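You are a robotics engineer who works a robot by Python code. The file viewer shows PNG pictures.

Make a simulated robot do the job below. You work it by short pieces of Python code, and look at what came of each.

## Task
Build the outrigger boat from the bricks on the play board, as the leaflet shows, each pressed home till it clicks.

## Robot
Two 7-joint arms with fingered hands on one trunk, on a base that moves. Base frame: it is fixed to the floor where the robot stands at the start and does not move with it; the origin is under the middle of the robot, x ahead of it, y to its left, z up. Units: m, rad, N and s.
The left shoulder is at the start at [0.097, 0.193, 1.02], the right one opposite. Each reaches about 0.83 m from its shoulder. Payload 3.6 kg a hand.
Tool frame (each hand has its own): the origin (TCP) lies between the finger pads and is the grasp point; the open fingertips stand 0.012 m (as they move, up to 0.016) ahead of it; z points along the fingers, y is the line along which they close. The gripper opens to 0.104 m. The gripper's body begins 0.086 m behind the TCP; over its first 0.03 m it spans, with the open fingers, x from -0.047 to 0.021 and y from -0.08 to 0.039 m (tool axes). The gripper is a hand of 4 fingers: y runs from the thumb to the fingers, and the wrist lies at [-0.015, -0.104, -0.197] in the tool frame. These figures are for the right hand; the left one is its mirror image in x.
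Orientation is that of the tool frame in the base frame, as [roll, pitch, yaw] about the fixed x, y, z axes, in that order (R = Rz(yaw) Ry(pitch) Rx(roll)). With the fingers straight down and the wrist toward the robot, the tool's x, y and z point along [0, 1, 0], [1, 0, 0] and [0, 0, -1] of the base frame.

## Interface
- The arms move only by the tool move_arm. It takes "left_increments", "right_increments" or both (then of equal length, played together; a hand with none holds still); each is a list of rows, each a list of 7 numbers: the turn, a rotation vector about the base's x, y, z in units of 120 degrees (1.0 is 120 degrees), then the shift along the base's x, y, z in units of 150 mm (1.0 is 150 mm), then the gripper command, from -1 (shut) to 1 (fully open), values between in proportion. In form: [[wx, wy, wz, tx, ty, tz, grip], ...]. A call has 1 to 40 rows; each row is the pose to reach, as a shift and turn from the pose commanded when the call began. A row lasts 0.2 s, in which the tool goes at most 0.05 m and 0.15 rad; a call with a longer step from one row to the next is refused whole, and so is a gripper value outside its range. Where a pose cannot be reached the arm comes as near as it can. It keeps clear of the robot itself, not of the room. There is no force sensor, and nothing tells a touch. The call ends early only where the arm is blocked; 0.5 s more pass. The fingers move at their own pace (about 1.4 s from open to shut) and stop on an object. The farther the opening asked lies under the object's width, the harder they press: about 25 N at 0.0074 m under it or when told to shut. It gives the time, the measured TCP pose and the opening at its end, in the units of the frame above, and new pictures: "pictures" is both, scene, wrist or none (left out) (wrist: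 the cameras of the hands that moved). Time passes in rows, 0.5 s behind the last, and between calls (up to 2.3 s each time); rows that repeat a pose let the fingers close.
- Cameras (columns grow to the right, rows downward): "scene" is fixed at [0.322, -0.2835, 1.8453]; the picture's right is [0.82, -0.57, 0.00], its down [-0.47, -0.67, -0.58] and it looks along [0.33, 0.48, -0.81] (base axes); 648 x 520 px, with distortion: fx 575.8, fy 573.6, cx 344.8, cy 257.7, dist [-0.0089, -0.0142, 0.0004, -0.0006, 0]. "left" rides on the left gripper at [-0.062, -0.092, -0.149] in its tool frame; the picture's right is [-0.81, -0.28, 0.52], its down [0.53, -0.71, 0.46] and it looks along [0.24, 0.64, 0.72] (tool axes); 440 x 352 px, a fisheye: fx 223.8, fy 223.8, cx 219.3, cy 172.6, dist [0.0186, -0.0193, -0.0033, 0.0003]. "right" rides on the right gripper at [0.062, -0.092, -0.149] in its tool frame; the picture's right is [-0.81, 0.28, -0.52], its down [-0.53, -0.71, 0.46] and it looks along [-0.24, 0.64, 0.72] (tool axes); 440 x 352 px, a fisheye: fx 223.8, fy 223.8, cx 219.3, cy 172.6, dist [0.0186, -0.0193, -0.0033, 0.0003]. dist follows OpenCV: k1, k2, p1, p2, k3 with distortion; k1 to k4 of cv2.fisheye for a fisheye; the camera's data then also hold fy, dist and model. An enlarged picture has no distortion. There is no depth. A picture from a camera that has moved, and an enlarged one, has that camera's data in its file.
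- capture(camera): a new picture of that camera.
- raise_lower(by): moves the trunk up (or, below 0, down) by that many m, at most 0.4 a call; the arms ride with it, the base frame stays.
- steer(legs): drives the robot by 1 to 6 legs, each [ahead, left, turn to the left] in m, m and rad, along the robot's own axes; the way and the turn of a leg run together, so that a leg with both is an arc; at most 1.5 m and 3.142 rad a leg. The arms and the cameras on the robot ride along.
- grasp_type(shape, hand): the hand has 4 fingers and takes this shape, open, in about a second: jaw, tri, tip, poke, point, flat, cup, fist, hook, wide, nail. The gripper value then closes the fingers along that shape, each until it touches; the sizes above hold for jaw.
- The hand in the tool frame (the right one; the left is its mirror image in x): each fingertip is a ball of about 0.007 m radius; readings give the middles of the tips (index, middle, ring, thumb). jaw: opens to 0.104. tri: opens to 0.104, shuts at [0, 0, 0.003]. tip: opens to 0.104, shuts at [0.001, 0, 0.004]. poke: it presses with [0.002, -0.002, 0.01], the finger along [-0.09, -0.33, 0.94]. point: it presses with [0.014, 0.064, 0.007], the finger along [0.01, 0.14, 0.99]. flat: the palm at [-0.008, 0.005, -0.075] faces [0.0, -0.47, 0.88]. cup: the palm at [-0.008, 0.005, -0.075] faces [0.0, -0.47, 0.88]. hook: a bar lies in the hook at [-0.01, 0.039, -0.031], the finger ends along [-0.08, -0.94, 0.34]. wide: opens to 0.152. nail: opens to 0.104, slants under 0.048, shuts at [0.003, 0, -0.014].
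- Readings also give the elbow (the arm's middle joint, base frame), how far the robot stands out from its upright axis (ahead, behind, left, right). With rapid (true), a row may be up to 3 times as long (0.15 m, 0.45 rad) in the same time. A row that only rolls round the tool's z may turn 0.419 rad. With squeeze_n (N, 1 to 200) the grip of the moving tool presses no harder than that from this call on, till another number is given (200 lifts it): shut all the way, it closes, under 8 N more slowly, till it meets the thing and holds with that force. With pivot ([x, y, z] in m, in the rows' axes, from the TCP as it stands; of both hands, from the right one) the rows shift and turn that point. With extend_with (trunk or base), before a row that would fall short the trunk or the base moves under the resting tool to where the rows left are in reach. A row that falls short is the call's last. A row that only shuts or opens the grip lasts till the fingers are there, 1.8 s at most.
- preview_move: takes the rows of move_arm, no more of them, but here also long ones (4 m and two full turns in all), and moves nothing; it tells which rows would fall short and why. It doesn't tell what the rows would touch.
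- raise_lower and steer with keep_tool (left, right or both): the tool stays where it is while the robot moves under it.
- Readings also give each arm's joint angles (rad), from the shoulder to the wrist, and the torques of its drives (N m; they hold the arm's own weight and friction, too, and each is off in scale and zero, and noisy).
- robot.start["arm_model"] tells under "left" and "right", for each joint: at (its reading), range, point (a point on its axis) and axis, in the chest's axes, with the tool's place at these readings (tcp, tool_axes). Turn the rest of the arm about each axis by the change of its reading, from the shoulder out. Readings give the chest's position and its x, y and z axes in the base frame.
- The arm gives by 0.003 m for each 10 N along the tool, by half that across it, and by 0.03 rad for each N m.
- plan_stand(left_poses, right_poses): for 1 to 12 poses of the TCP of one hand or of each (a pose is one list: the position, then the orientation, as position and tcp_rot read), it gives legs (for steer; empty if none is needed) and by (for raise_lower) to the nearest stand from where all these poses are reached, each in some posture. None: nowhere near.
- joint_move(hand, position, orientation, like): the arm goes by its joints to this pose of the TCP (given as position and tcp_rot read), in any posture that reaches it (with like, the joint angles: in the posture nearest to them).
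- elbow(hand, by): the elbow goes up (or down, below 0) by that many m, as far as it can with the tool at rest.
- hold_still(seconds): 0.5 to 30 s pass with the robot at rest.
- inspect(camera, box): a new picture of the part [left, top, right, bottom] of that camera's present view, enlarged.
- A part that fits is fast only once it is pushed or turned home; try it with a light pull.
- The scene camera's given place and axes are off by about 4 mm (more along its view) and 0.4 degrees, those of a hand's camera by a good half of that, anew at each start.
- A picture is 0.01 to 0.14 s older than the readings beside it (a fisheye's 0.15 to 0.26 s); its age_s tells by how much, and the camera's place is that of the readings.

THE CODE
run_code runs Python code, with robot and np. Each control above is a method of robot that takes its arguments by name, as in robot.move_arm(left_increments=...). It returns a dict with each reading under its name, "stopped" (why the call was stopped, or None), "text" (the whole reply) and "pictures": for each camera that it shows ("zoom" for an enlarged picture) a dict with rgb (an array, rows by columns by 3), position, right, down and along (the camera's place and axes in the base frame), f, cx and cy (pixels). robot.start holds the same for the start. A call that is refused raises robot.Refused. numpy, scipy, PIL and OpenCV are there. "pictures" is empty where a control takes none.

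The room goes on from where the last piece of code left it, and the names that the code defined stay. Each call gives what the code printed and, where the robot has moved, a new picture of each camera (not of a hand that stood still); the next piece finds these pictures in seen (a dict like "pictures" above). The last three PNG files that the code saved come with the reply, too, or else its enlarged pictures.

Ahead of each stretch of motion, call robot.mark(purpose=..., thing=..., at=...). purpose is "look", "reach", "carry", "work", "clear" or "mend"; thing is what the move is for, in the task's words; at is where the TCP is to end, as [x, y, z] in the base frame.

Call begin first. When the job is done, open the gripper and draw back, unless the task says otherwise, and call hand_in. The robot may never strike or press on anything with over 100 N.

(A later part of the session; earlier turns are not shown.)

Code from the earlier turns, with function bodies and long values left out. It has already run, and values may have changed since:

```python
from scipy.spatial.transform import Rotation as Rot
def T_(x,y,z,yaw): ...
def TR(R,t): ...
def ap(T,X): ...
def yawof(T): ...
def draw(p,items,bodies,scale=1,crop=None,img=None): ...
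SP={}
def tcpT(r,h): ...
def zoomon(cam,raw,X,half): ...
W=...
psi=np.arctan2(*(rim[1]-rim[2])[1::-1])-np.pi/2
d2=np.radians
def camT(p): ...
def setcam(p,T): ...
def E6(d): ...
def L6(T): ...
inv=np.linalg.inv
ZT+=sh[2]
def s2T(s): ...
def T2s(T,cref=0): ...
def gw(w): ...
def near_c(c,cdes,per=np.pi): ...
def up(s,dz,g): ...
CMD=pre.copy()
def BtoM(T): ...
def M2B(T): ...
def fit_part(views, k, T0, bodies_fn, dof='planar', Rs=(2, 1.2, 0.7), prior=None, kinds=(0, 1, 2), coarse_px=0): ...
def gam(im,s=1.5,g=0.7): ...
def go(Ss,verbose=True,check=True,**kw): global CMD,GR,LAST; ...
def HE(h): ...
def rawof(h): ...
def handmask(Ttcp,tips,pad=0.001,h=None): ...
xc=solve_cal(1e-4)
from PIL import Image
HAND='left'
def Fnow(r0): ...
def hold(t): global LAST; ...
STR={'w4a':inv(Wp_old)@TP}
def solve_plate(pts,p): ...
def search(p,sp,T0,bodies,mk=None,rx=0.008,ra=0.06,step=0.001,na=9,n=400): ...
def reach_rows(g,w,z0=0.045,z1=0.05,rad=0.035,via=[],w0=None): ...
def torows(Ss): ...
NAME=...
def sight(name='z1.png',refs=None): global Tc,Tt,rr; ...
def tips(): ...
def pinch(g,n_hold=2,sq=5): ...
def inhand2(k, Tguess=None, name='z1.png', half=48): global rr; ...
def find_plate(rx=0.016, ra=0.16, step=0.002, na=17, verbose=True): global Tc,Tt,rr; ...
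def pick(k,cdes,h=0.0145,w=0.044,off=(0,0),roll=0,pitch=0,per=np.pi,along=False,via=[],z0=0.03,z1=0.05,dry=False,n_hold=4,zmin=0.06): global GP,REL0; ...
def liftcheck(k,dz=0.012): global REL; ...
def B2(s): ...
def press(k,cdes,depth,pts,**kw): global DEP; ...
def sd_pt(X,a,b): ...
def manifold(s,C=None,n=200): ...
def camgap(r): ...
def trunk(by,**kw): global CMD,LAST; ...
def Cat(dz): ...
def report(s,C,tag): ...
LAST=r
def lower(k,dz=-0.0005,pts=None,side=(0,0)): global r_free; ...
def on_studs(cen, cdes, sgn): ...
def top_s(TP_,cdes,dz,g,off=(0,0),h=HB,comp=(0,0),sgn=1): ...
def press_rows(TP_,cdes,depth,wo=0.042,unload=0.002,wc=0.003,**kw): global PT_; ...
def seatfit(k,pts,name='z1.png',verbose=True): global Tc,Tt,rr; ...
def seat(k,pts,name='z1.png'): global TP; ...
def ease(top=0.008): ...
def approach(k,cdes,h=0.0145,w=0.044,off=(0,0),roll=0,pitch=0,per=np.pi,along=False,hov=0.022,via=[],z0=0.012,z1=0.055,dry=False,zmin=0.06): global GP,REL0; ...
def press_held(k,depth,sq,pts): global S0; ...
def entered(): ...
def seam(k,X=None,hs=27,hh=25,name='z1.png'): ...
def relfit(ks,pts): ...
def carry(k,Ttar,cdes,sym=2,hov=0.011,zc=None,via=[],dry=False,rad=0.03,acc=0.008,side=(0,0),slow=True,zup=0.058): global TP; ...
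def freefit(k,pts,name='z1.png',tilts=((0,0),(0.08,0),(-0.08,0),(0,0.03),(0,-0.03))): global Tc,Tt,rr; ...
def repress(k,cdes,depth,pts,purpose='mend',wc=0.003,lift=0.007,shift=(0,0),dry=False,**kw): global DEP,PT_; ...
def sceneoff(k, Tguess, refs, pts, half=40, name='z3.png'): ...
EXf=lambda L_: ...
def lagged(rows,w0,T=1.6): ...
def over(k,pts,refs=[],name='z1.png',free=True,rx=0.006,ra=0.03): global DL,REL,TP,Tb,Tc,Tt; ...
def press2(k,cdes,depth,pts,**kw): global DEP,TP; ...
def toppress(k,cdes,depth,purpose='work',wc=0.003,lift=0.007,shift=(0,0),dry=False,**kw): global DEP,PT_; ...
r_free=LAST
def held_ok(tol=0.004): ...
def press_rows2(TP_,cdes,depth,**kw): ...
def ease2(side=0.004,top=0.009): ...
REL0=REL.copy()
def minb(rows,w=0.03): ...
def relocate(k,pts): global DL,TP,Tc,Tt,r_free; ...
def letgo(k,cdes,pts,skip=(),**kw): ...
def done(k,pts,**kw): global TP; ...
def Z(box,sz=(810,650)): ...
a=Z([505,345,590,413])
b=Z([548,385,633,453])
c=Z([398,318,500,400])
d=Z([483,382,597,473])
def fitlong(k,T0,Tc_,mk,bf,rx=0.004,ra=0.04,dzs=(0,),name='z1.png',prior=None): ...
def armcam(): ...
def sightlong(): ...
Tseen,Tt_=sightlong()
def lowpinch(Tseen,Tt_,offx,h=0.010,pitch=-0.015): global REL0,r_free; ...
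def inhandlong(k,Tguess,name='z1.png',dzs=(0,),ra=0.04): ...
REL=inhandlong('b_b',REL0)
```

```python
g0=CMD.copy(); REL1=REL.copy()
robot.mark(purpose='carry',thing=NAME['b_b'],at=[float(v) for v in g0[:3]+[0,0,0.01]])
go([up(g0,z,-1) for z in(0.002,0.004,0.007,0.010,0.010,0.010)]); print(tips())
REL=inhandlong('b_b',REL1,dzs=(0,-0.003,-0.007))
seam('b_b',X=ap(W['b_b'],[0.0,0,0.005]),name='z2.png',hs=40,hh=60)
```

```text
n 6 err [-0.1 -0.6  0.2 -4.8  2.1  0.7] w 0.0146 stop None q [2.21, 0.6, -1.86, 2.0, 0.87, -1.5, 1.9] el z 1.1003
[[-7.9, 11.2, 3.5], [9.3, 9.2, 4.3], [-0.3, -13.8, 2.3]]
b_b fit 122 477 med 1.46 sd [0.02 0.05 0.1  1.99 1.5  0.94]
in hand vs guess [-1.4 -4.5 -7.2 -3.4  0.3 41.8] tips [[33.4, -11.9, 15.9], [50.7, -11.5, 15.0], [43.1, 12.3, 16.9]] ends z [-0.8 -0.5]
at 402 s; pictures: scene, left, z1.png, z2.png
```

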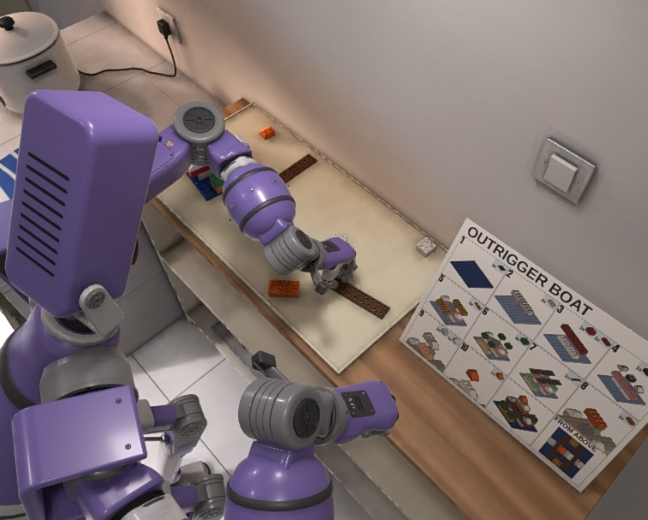

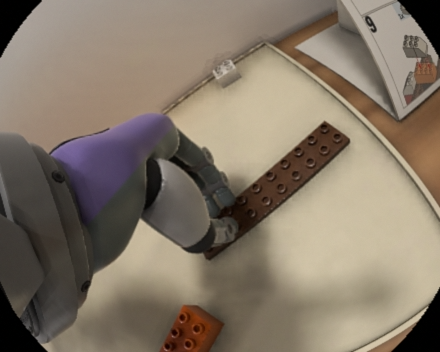

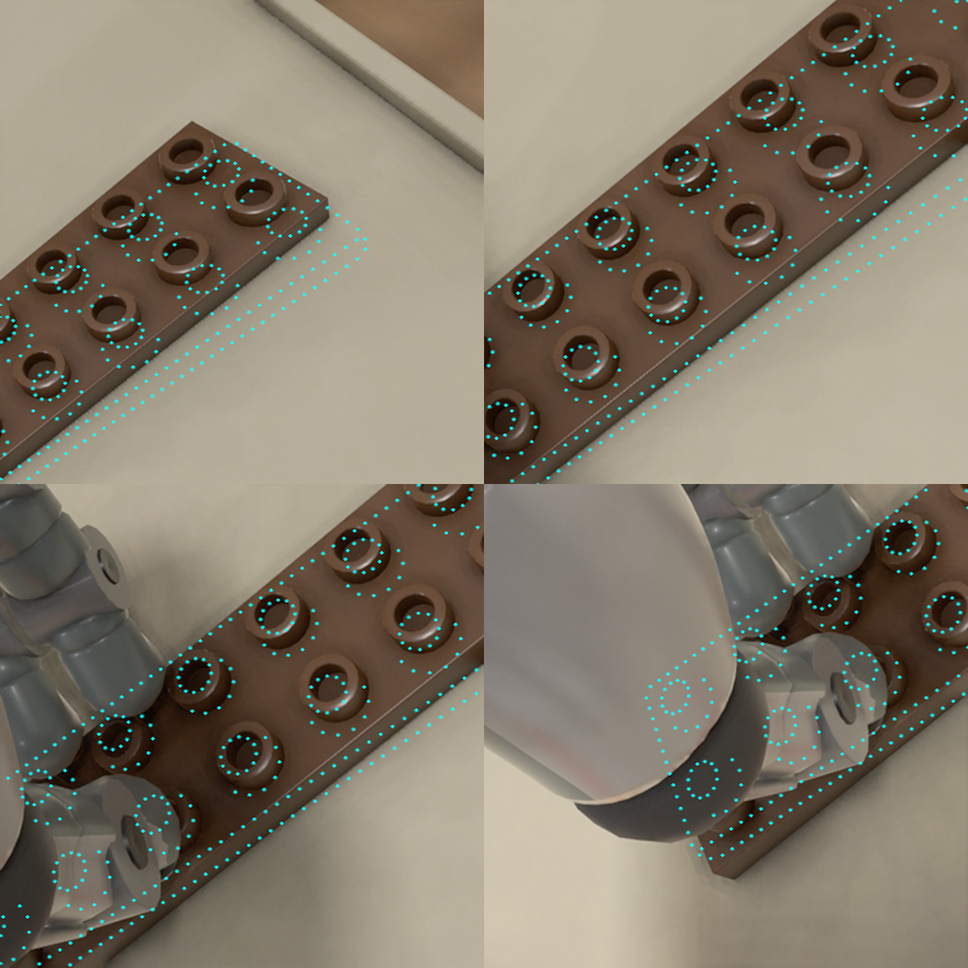

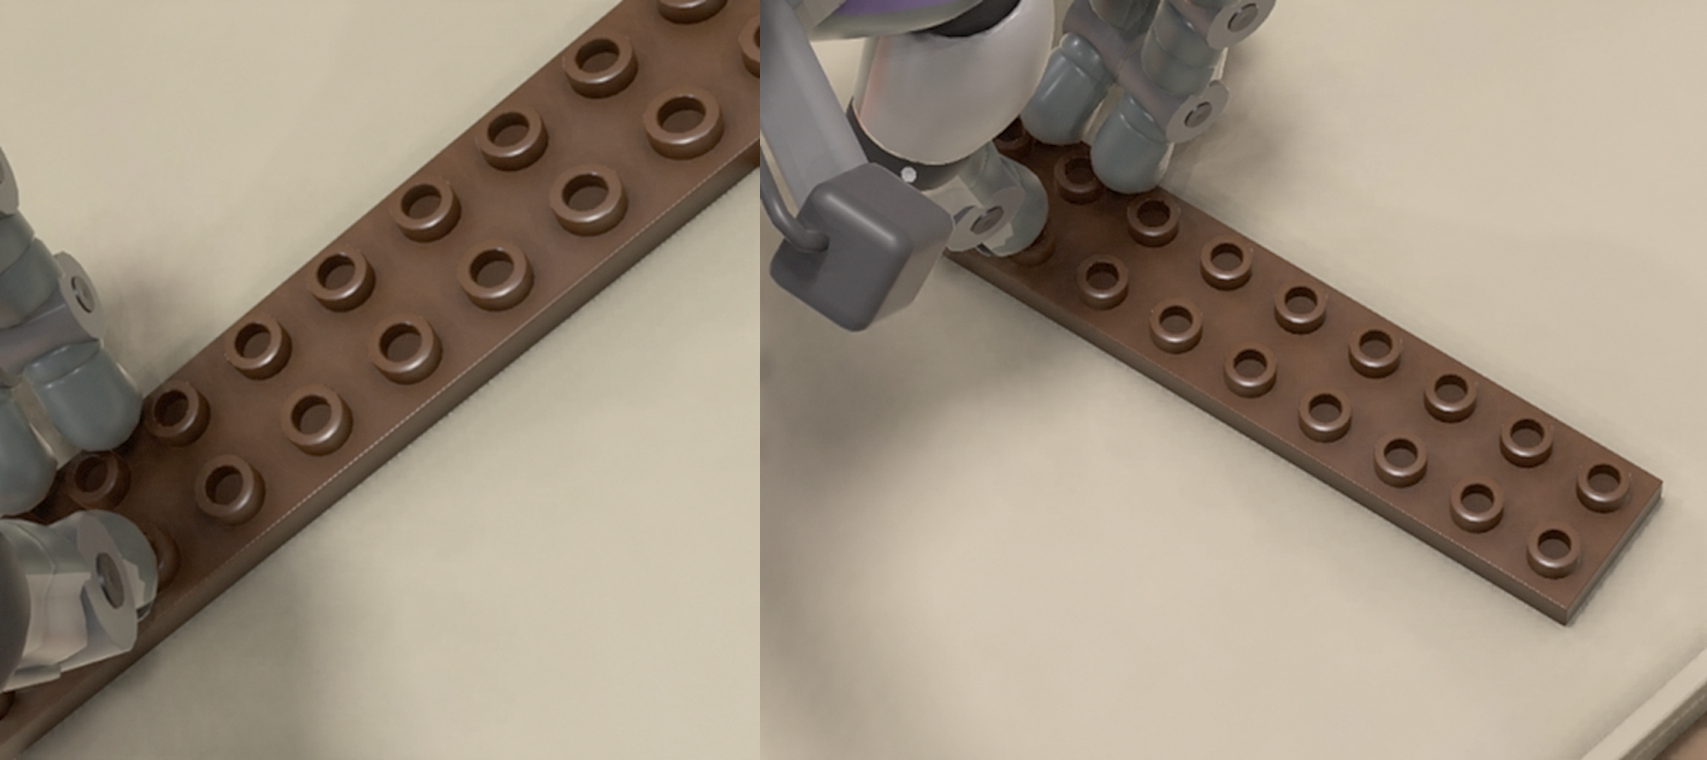

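```python
robot.mark(purpose='mend',thing=NAME['b_b'],at=[float(v) for v in CMD[:3]+[0,0,0.012]])
g=gw(0.04); go([up(CMD,0.004,g),up(CMD,0.009,g),up(CMD,0.012,g)],squeeze_n=200)
r=robot.grasp_type(shape='nail',hand='left'); LAST=r; SHAPE='nail'; GR=1.0
print(r['left_fingertips'],r['left_width'],((T2s(tcpT(r,'left'),CMD[3])-CMD)*1e3).round(1))
Tc_,Tt_,mk=armcam()
pw=setcam(zoomon(HAND,rawof(HAND),ap(W['b_b'],[0,0,.006]),110),Tc_)
T1,sc_,d_=search(pw,SP['b_b'],W['b_b'],[(SP['b_b'],W['b_b'])],mk,rx=0.012,ra=0.2,step=0.0015,na=21,n=300); print(sc_,d_)
Tseen=fitlong('b_b',T1,Tc_,mk,lambda T:[(SP['b_b'],T)]); print((L6(inv(W['b_b'])@Tseen)*1e3).round(1))
```

```text
n 3 err [-1.   0.8 -0.3 -4.8  2.1  2.7] w 0.0401 stop None q [2.23, 0.6, -1.85, 2.0, 0.9, -1.51, 1.88] el z 1.1044
[[-0.0002, 0.0578, 0.0023], [0.0091, -0.0039, -0.0444], [0.0257, -0.0072, -0.0552], [-0.0001, -0.059, 0.0018]] 0.0921 [-1.   1.  -0.2 -4.8  2.1  0.7]
2.19993937113953 [-3.46944695e-18 -4.50000000e-03  1.80000000e-01]
b_b fit 701 864 med 0.25 sd [0.01 0.02 0.03 0.75 0.61 0.36]
[ 1.00e-01 -4.30e+00  5.00e-01  3.60e+00  1.00e-01  1.75e+02]
at 404 s; pictures: scene, left, z1.png
```

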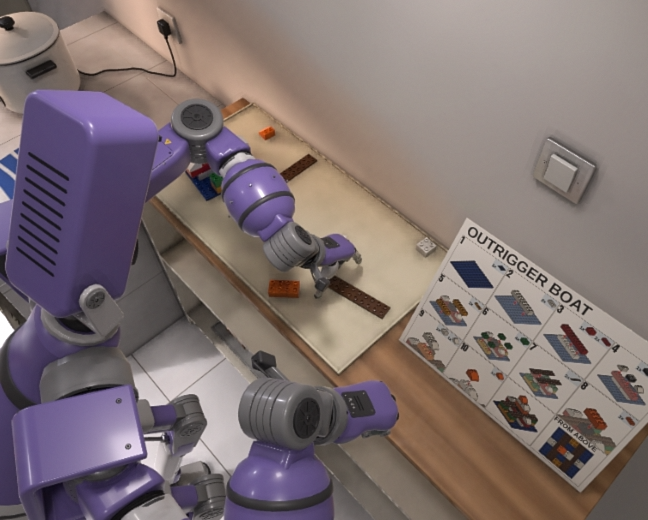

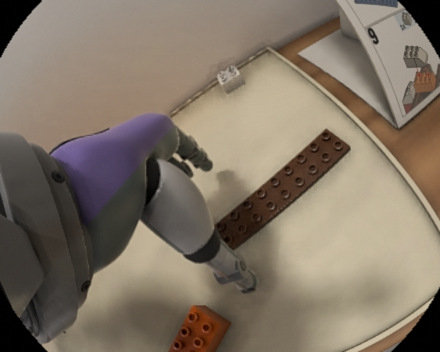

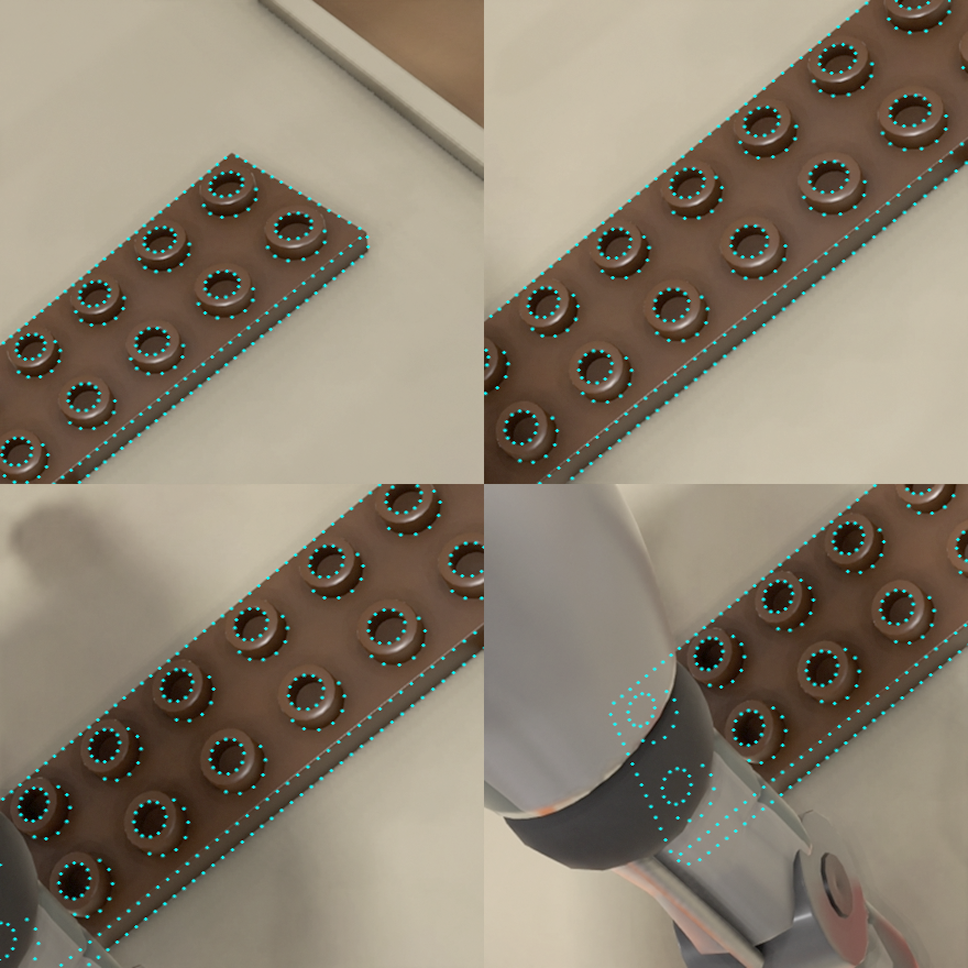

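```python
W['b_b']=TR(Rot.from_euler('z',yawof(Tseen)).as_matrix(),np.r_[Tseen[:2,3],W['b_b'][2,3]])
OFFX=0.029; GP.update(w=0.0415,off=(OFFX,0),cdes=12)
Tf=TR(Rot.from_euler('z',yawof(Tseen)).as_matrix(),ap(Tseen,[OFFX,0,0]))
s=np.r_[Tf[:3,3]+[0,0,0.020],near_c(yawof(Tf)+np.pi/2,psi+d2(12)),0,0]
g=T2s(M2B(s2T(s))@inv(M2B(Tt_))@s2T(CMD),CMD[3]); w=gw(0.0415)
rows=[np.r_[CMD+(g-CMD)*f,w] for f in(0.1,0.3,0.55,0.8,0.95,1,1,1)]
robot.mark(purpose='reach',thing=NAME['b_b'],at=[float(v) for v in g[:3]])
go(rows); print(LAST['left_fingertips'])
Tseen,Tt_=sightlong(); seam('b_b',X=ap(W['b_b'],[OFFX,0,0.02]),name='z2.png',hs=26,hh=50)
```

```text
n 8 err [ 1.2 -0.2 -1.  -0.5  0.8  0.3] w 0.0421 stop None q [2.19, 0.5, -1.83, 1.9, 0.94, -1.61, 2.04] el z 1.0947
[[-0.0016, 0.0278, -0.0139], [0.0086, -0.0042, -0.0469], [0.0257, -0.0072, -0.0552], [-0.0005, -0.0293, -0.0144]]
b_b fit 549 690 med 0.24 sd [0.01 0.02 0.03 0.81 0.7  0.42]
seen vs model [-0.2  0.5  0.6  2.4 -0.6  2. ] tips [[26.9, -28.3, 33.3], [37.0, 4.0, 66.1], [27.8, 28.8, 33.4]]
at 405 s; pictures: scene, left, z1.png, z2.png
```

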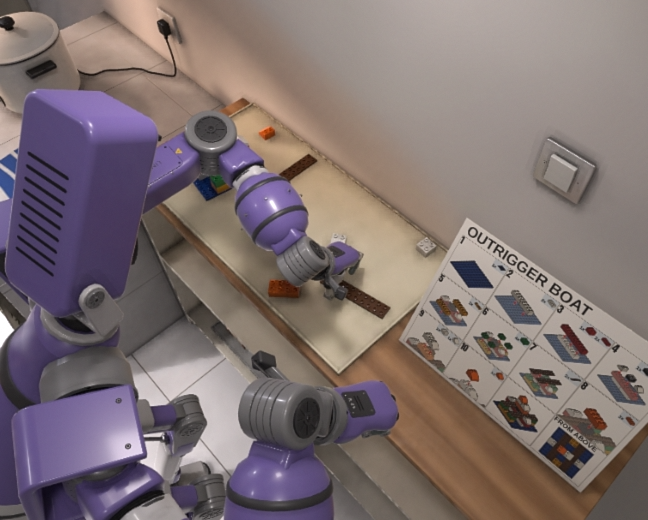

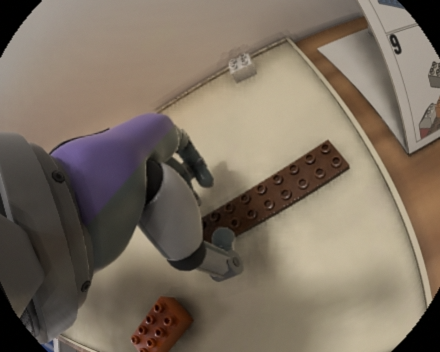

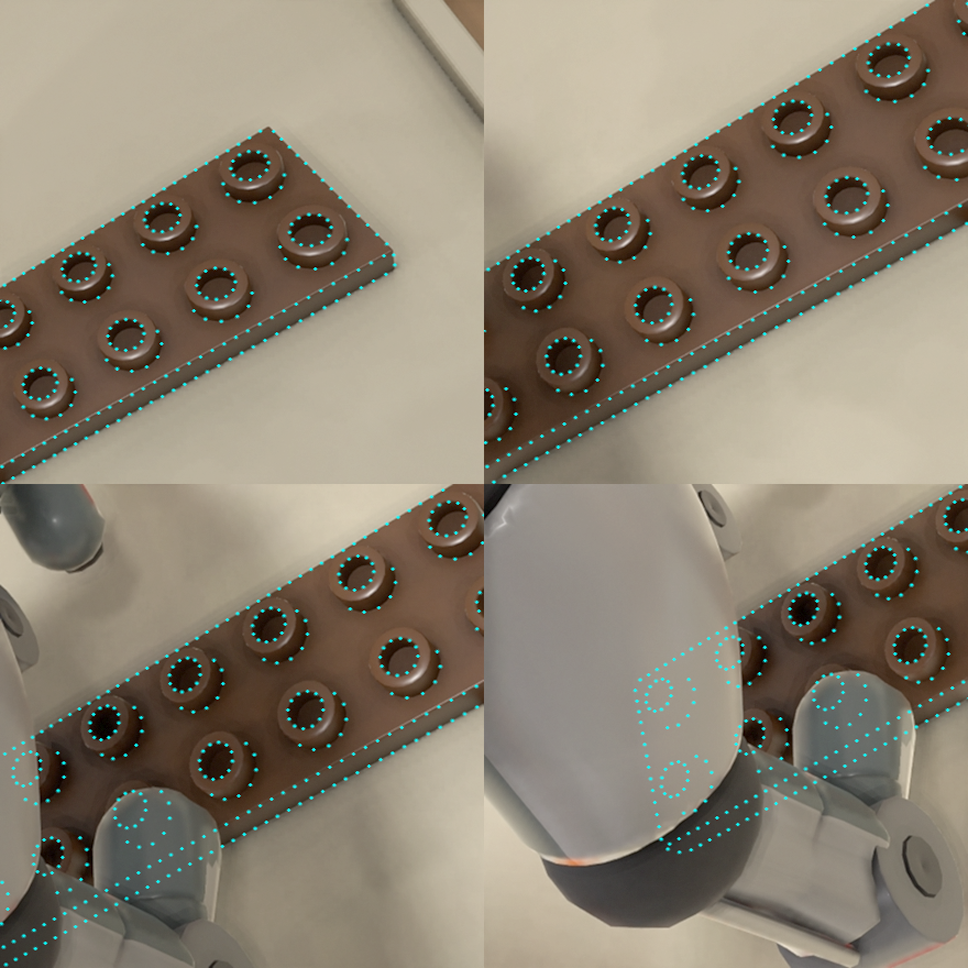

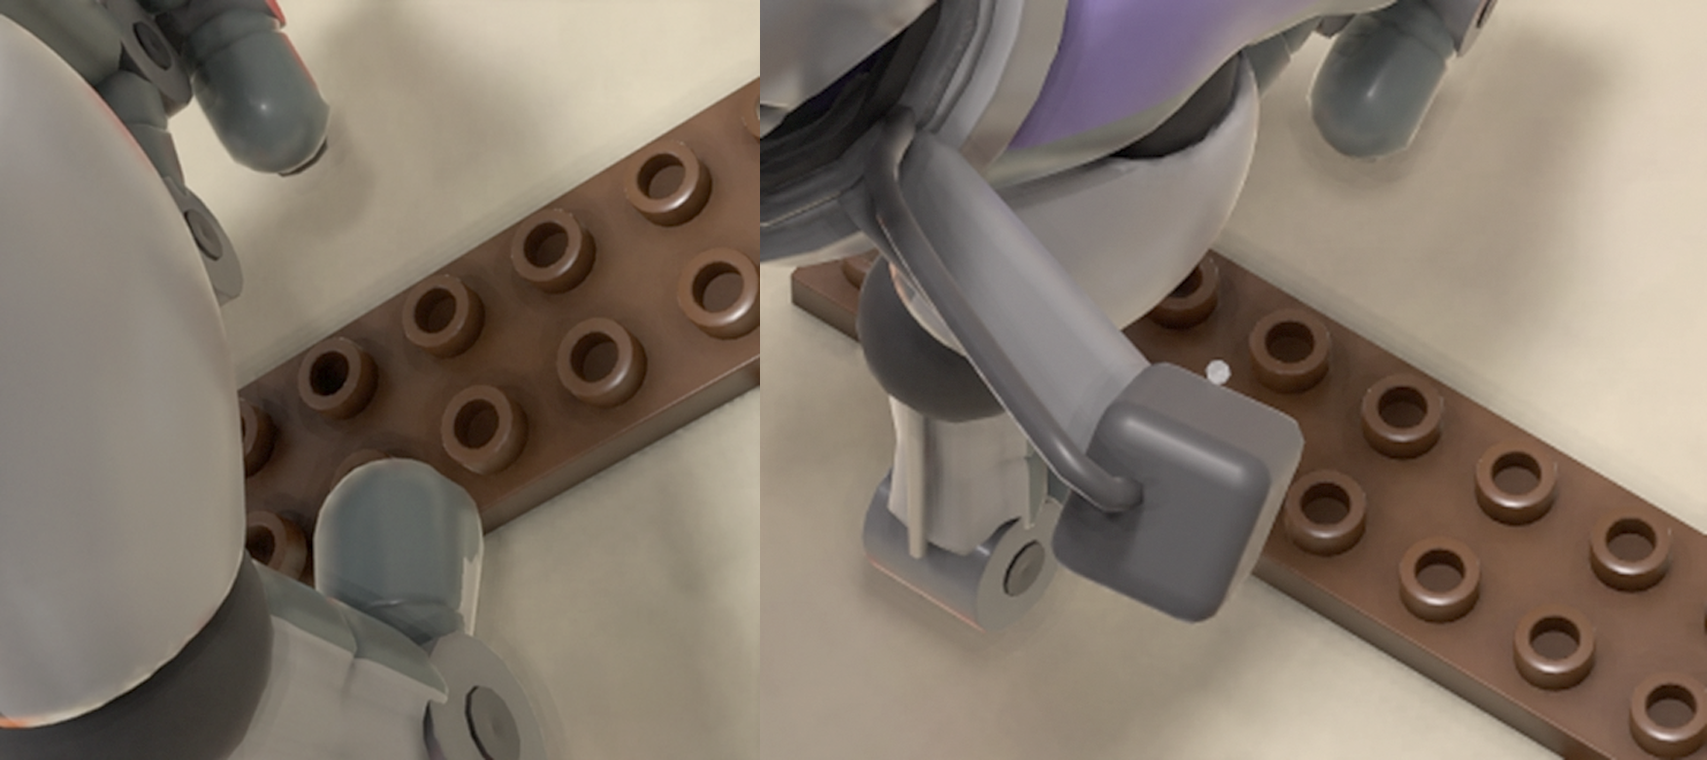

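```python
def nailpinch(Tseen,Tt_,offx,hmid=0.0045):
    global REL0,r_free
    k=GP['k']; Tf=TR(Rot.from_euler('z',yawof(Tseen)).as_matrix(),ap(Tseen,[offx,0,0]))
    mid=np.array([-0.0012,-0.0006,-0.0142]); c=near_c(yawof(Tf)+np.pi/2,psi+d2(GP['cdes']))
    s=np.r_[Tf[:3,3]+[0,0,hmid]-s2T(np.r_[0,0,0,c,0,0])[:3,:3]@mid,c,0,0]
    g=T2s(M2B(s2T(s))@inv(M2B(Tt_))@s2T(CMD),CMD[3]); r_free=LAST
    REL0=inv(s2T(up(s,0.004,0)))@Tf@T_(-offx,0,0,0)
    print('delta',((g-CMD)*1e3).round(1)); w=gw(GP['w'])
    fs=(0.25,0.55,0.78,0.92,1.0,1.0) if CMD[2]-g[2]>0.022 else (0.35,0.7,0.9,1.0,1.0)
    rows=[np.r_[CMD+(g-CMD)*f,w] for f in fs]
    for i,r_ in enumerate(rows): r_[[0,1,3,4,5]]=(CMD+(g-CMD)*(0.7 if i==0 else 1))[[0,1,3,4,5]]
    rows+=[up(g,0,-1)]*4
    robot.mark(purpose='reach',thing=NAME[k],at=[float(v) for v in g[:3]])
    go(rows,squeeze_n=5); print('F',Fnow(r_free),tips())
nailpinch(Tseen,Tt_,0.030)
REL=inhandlong('b_b',REL0,ra=0.08)
seam('b_b',X=ap(W['b_b'],[OFFX,0,0.005]),name='z2.png',hs=26,hh=40)
```

```text
delta [ -1.    2.6 -28.9  -3.1   0.6   3.9]
n 10 err [ 0.9 -0.5  1.3  2.6 -1.8 -5.5] w 0.0279 stop None q [2.13, 0.5, -1.86, 1.89, 0.87, -1.59, 2.06] el z 1.0808
F [ 0.8 -0.2  3.3] [[-2.3, 19.9, -14.2], [9.2, -4.0, -50.2], [-2.0, -23.3, -15.6]]
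b_b fit 394 525 med 0.31 sd [0.01 0.02 0.03 0.76 0.68 0.47]
in hand vs guess [ 0.   0.3  2.1  7.7 -2.9 -0.3] tips [[28.9, -20.7, 6.5], [40.5, 3.5, 42.3], [29.2, 22.5, 7.6]] ends z [0.1 0.1]
at 408 s; pictures: scene, left, z1.png, z2.png
```

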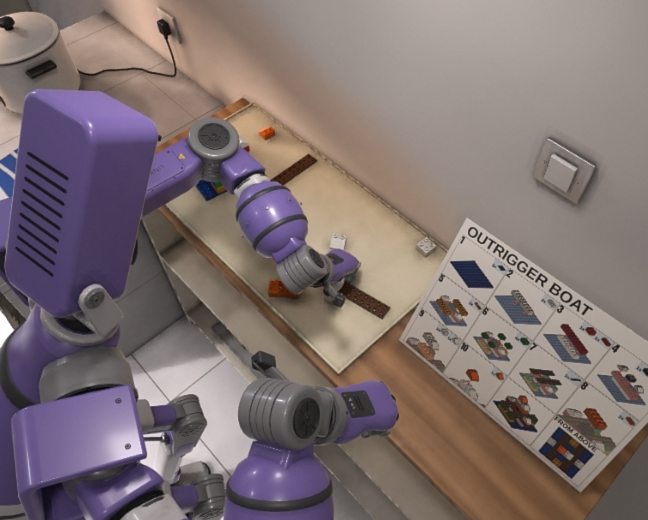

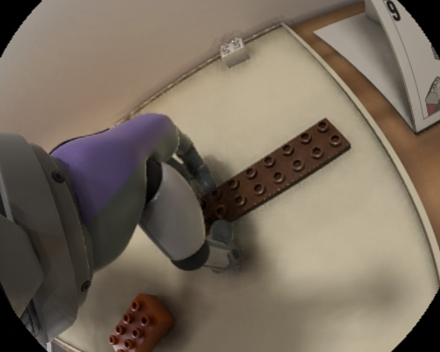

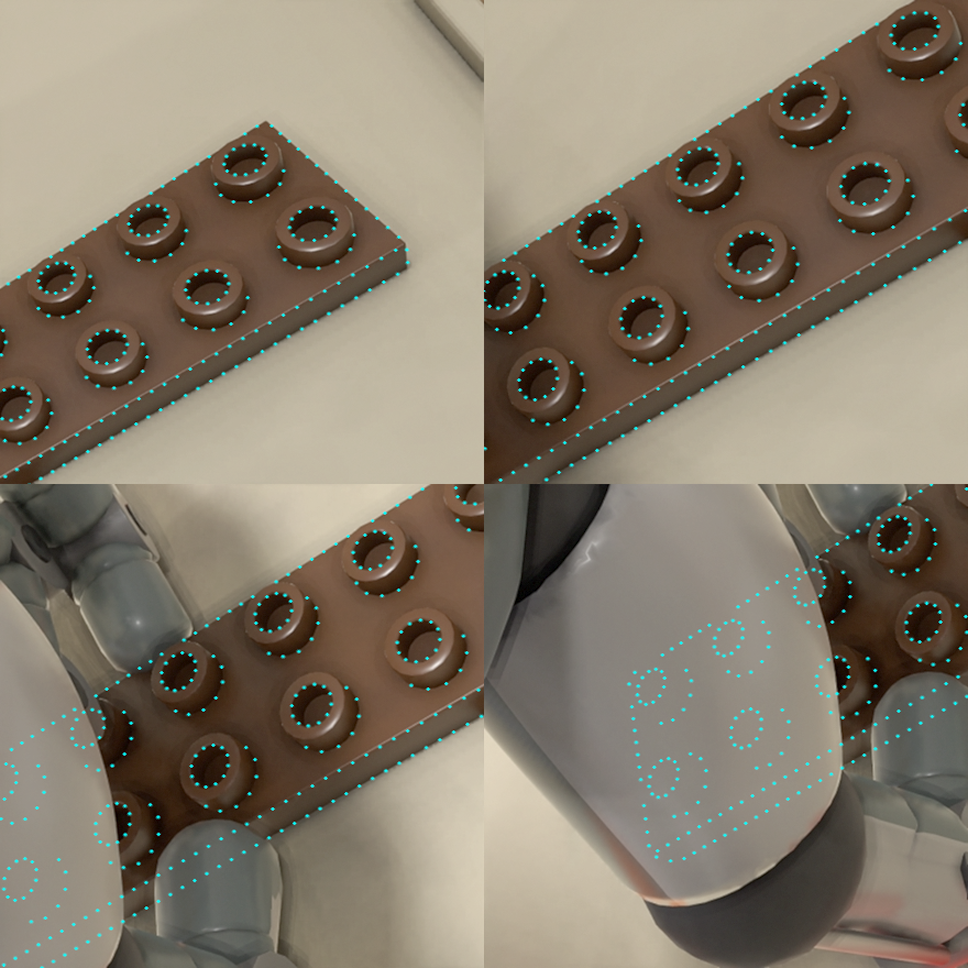

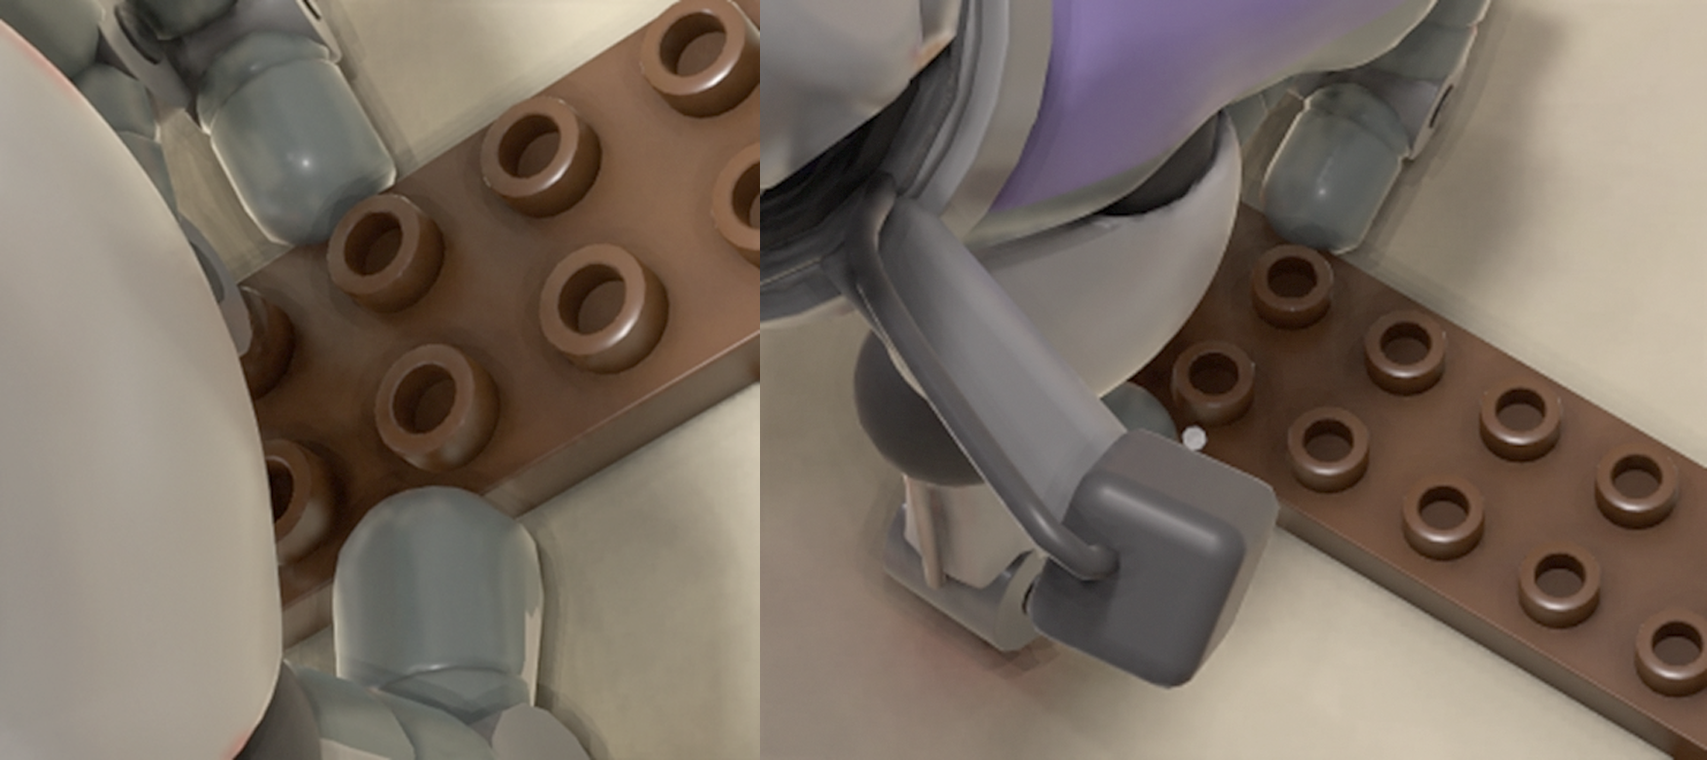

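```python
g0=CMD.copy(); REL1=REL.copy()
robot.mark(purpose='carry',thing=NAME['b_b'],at=[float(v) for v in g0[:3]+[0,0,0.012]])
go([up(g0,z,-1) for z in(0.003,0.008,0.012,0.012,0.012)]); print(tips())
try: REL=inhandlong('b_b',REL1,dzs=(0,-0.003,-0.008),ra=0.08)
except Exception as e: print(e)
seam('b_b',X=ap(W['b_b'],[0.0,0,0.01]),name='z2.png',hs=45,hh=90)
```

```text
n 5 err [ 1.2  0.8  1.   2.6  0.2 -5.5] w 0.0263 stop None q [2.16, 0.5, -1.86, 1.9, 0.9, -1.59, 2.06] el z 1.088
[[-1.7, 20.3, -12.9], [8.2, -3.3, -57.5], [-2.7, -22.0, -15.2]]
b_b fit 395 534 med 0.33 sd [0.01 0.02 0.04 0.74 0.7  0.5 ]
in hand vs guess [  0.2  -0.6  -4.   10.  -79.1   4.2] tips [[29.9, -20.6, 7.1], [43.4, 3.8, 50.3], [29.2, 21.8, 8.7]] ends z [ 1.7 14.8]
at 409 s; pictures: scene, left, z1.png, z2.png
```

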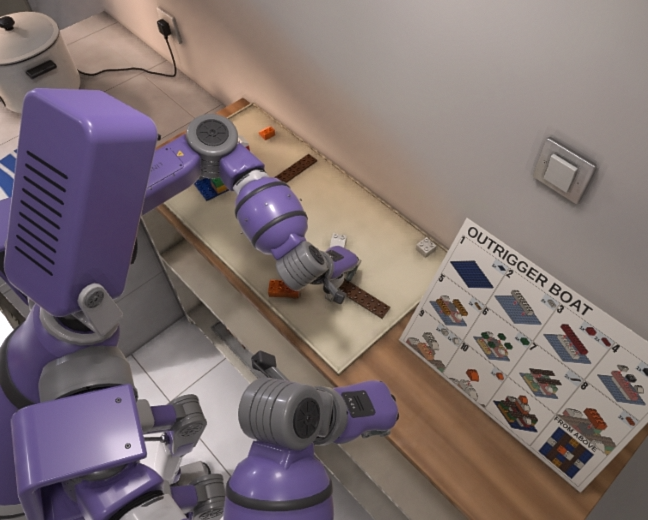

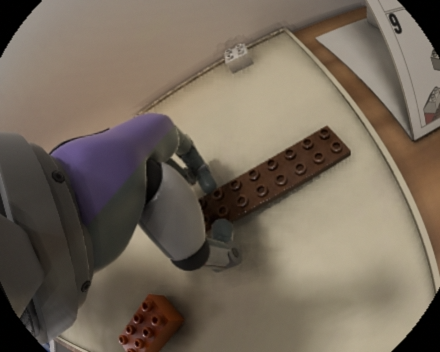

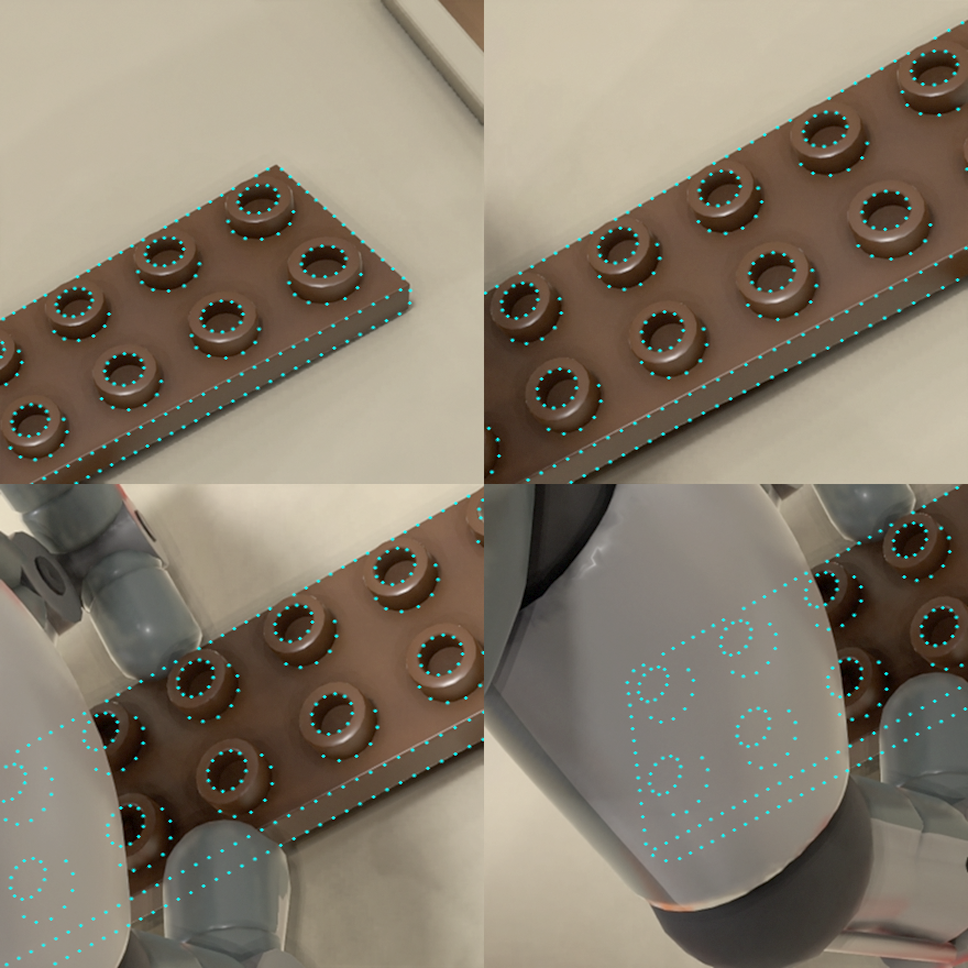

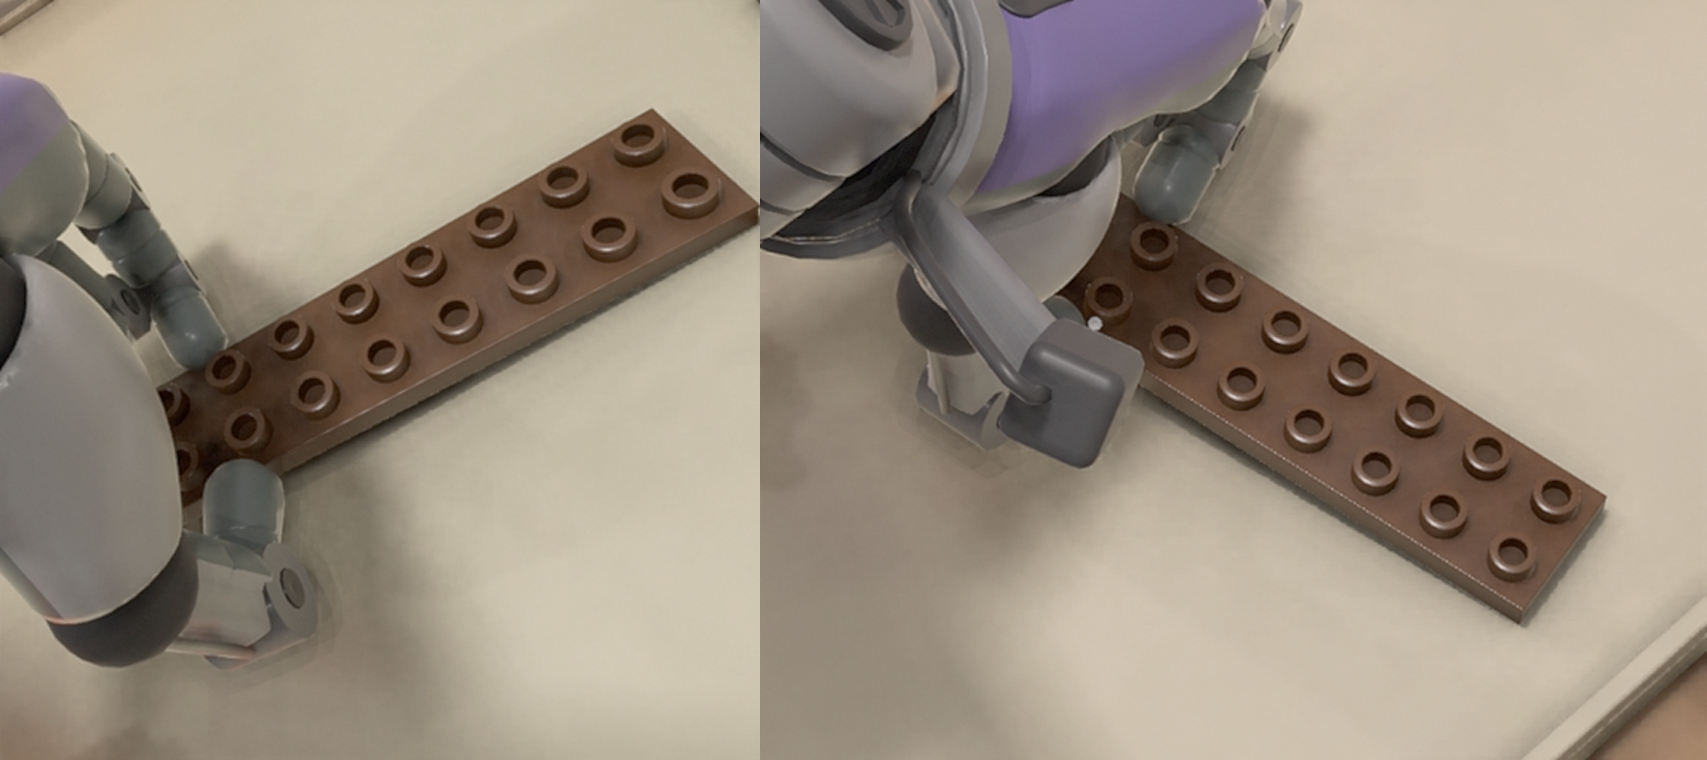

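```python
R2=REL.copy(); hold(1.0); print(tips(),LAST['left_width'])
REL=inhandlong('b_b',R2,dzs=(0,),ra=0.02)
```

```text
[[-1.7, 20.3, -12.9], [8.2, -3.3, -57.5], [-2.7, -22.0, -15.2]] 0.0263
b_b fit 407 542 med 0.33 sd [0.01 0.02 0.04 0.77 0.7  0.49]
in hand vs guess [-0.   0.1 -0.1  0.9  0.7 -2. ] tips [[29.9, -20.6, 7.2], [43.5, 3.8, 50.4], [29.2, 21.8, 8.8]] ends z [ 1.7 14.7]
at 410 s; pictures: scene, z1.png
```

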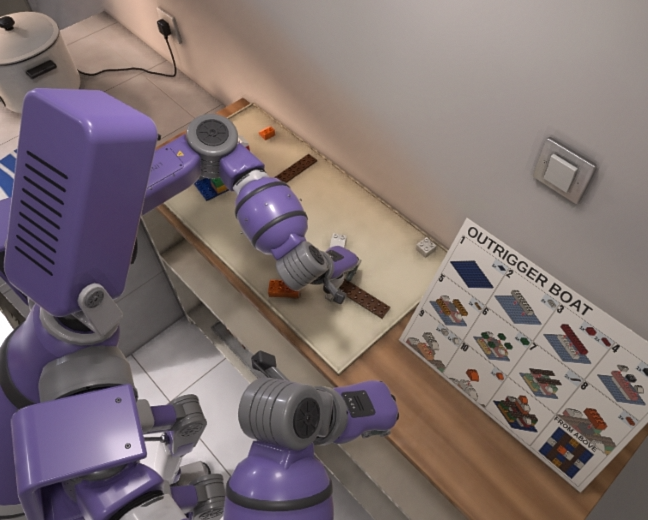

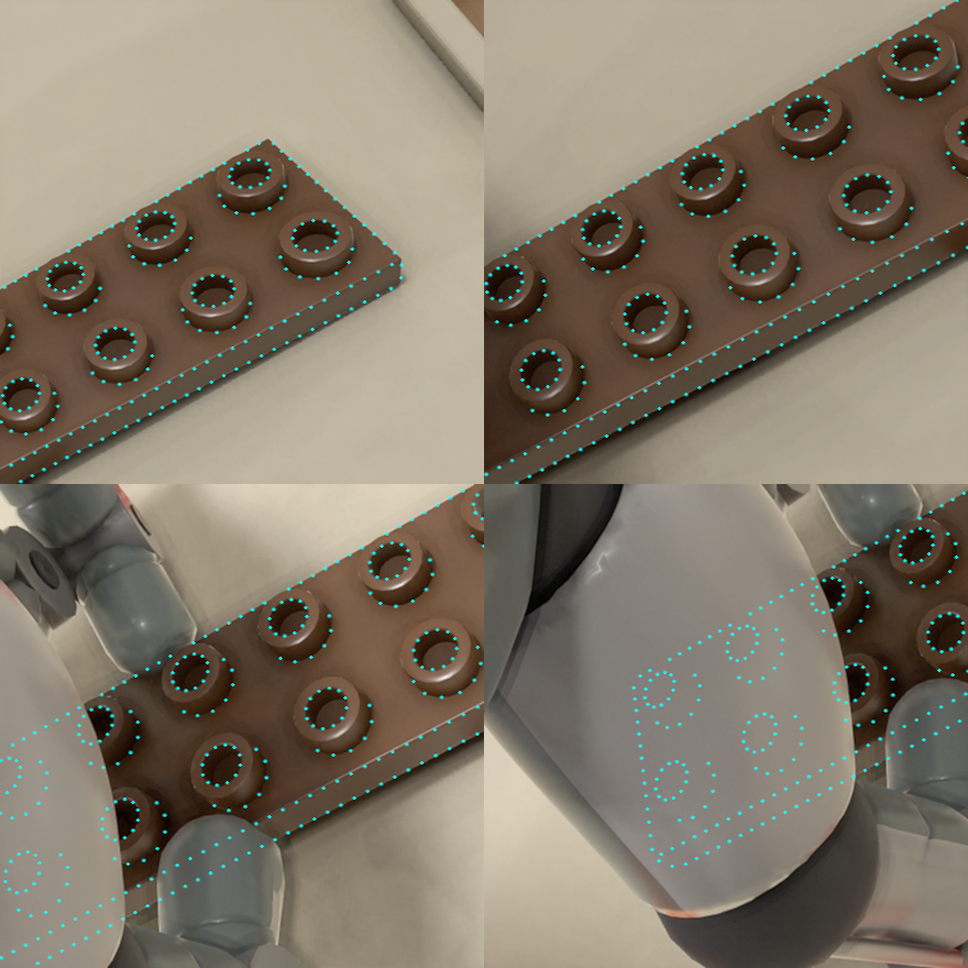

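```python
R2=REL.copy(); Tc_,Tt_,mk=armcam(); Tn_=Tt_@REL
pp=ap(Tn_,[0.03,0,0.003]); Tl=TR(Rot.from_euler('z',yawof(Tn_)).as_matrix(),pp+[0,0,0.012])@T_(-0.03,0,-0.003,0)
g=T2s(M2B(Tl)@inv(M2B(Tn_))@s2T(CMD),CMD[3]); print(((g-CMD)*1e3).round(1))
robot.mark(purpose='carry',thing=NAME['b_b'],at=[float(v) for v in g[:3]])
go([np.r_[CMD+(g-CMD)*f,-1] for f in(0.2,0.55,0.85,1,1,1)]); print(tips())
REL=inhandlong('b_b',R2,dzs=(0,-0.004),ra=0.04)
```

```text
[  0.4  -0.8  12.   -1.2 -81.2 -14.3]
n 6 err [-0.7 -0.4  1.   1.7 -2.6 -1.2] w 0.0262 stop None q [2.16, 0.55, -1.84, 1.96, 0.86, -1.57, 2.1] el z 1.0898
[[-1.7, 20.3, -12.9], [8.2, -3.3, -57.5], [-2.7, -22.0, -15.2]]
b_b fit 179 486 med 0.90 sd [0.03 0.04 0.07 1.4  2.11 1.26]
in hand vs guess [  -0.     1.    -5.    20.3 -100.   -43.3] tips [[32.0, -20.0, 9.5], [48.6, 5.9, 50.7], [29.5, 22.3, 10.4]] ends z [ 8.8 23.9]
at 411 s; pictures: scene, left, z1.png
```

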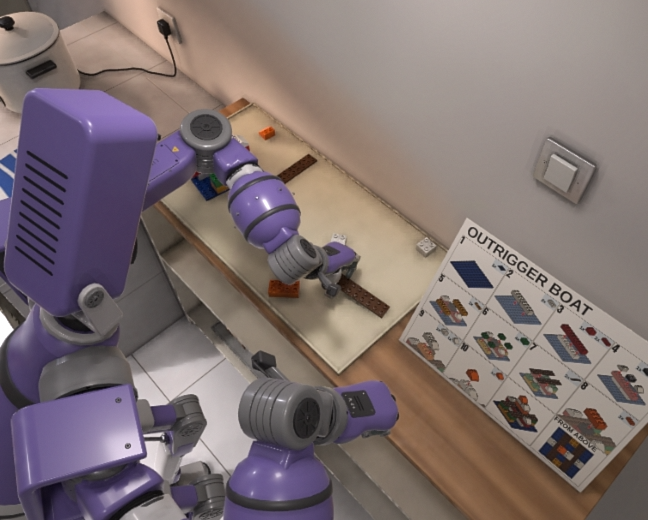

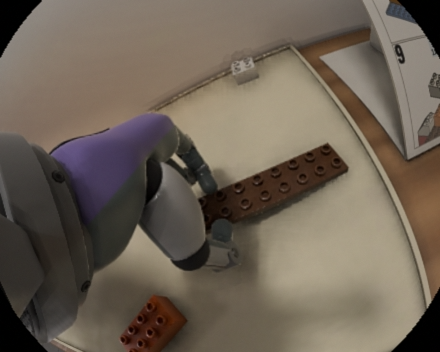

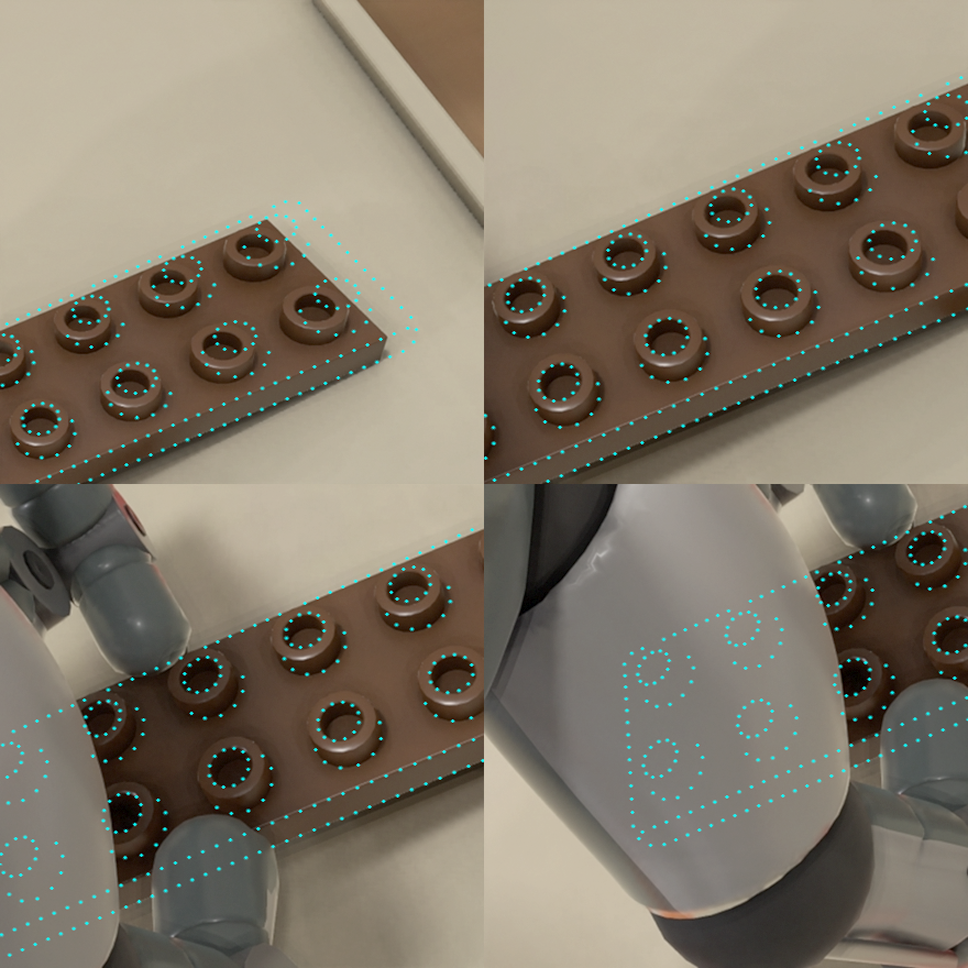

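```python
def tiltfit(k,R_,px,angs,name='z1.png',half=42):
    Tc_,Tt_,mk=armcam(); rr=rawof(HAND); T0=Tt_@R_; bf=lambda T:[(SP[k],T)]+[(SP[j],W[j]) for j in STR if j!=k]
    pw=setcam(zoomon(HAND,rr,ap(T0,[0,0,.006]),120),Tc_); out=[]
    for a in angs:
        Ta=T0@T_(px,0,0.003,0)@E6(np.array([0,0,0,0,a,0]))@T_(-px,0,-0.003,0)
        T1,sc_,d_=search(pw,SP[k],Ta,bf(Ta),mk,rx=0.003,ra=0.04,step=0.001,na=9,n=250); out.append((sc_,a,T1))
    out.sort(key=lambda o:-o[0]); print([(round(o[0],2),round(o[1],2)) for o in out[:4]])
    T=fitlong(k,out[0][2],Tc_,mk,bf,rx=0.0016,ra=0.016,dzs=(0,0.0015,-0.0015),name=name); Rn=inv(Tt_)@T
    print('vs guess',(L6(inv(R_)@Rn)*1e3).round(1),'tips',(ap(inv(Rn),np.array(LAST[HAND+'_fingertips']))*1e3).round(1)[[0,3]].tolist(),'ends z',((ap(T,np.array([[-.08,0,0],[.08,0,0]]))[:,2]-ZT)*1e3).round(1))
    return Rn
REL=tiltfit('b_b',R2,0.03,np.arange(-0.3,0.01,0.02))
```

```text
[(np.float64(1.42), np.float64(-0.1)), (np.float64(1.42), np.float64(-0.04)), (np.float64(1.39), np.float64(-0.12)), (np.float64(1.37), np.float64(-0.08))]
b_b fit 421 563 med 0.32 sd [0.01 0.03 0.05 0.79 0.73 0.51]
vs guess [ 1.200e+00 -1.000e-01 -6.700e+00  5.700e+00 -1.906e+02  5.200e+00] tips [[30.7, -20.6, 8.3], [30.5, 21.8, 9.7]] ends z [-0.  29.5]
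at 411 s; pictures: z1.png
```

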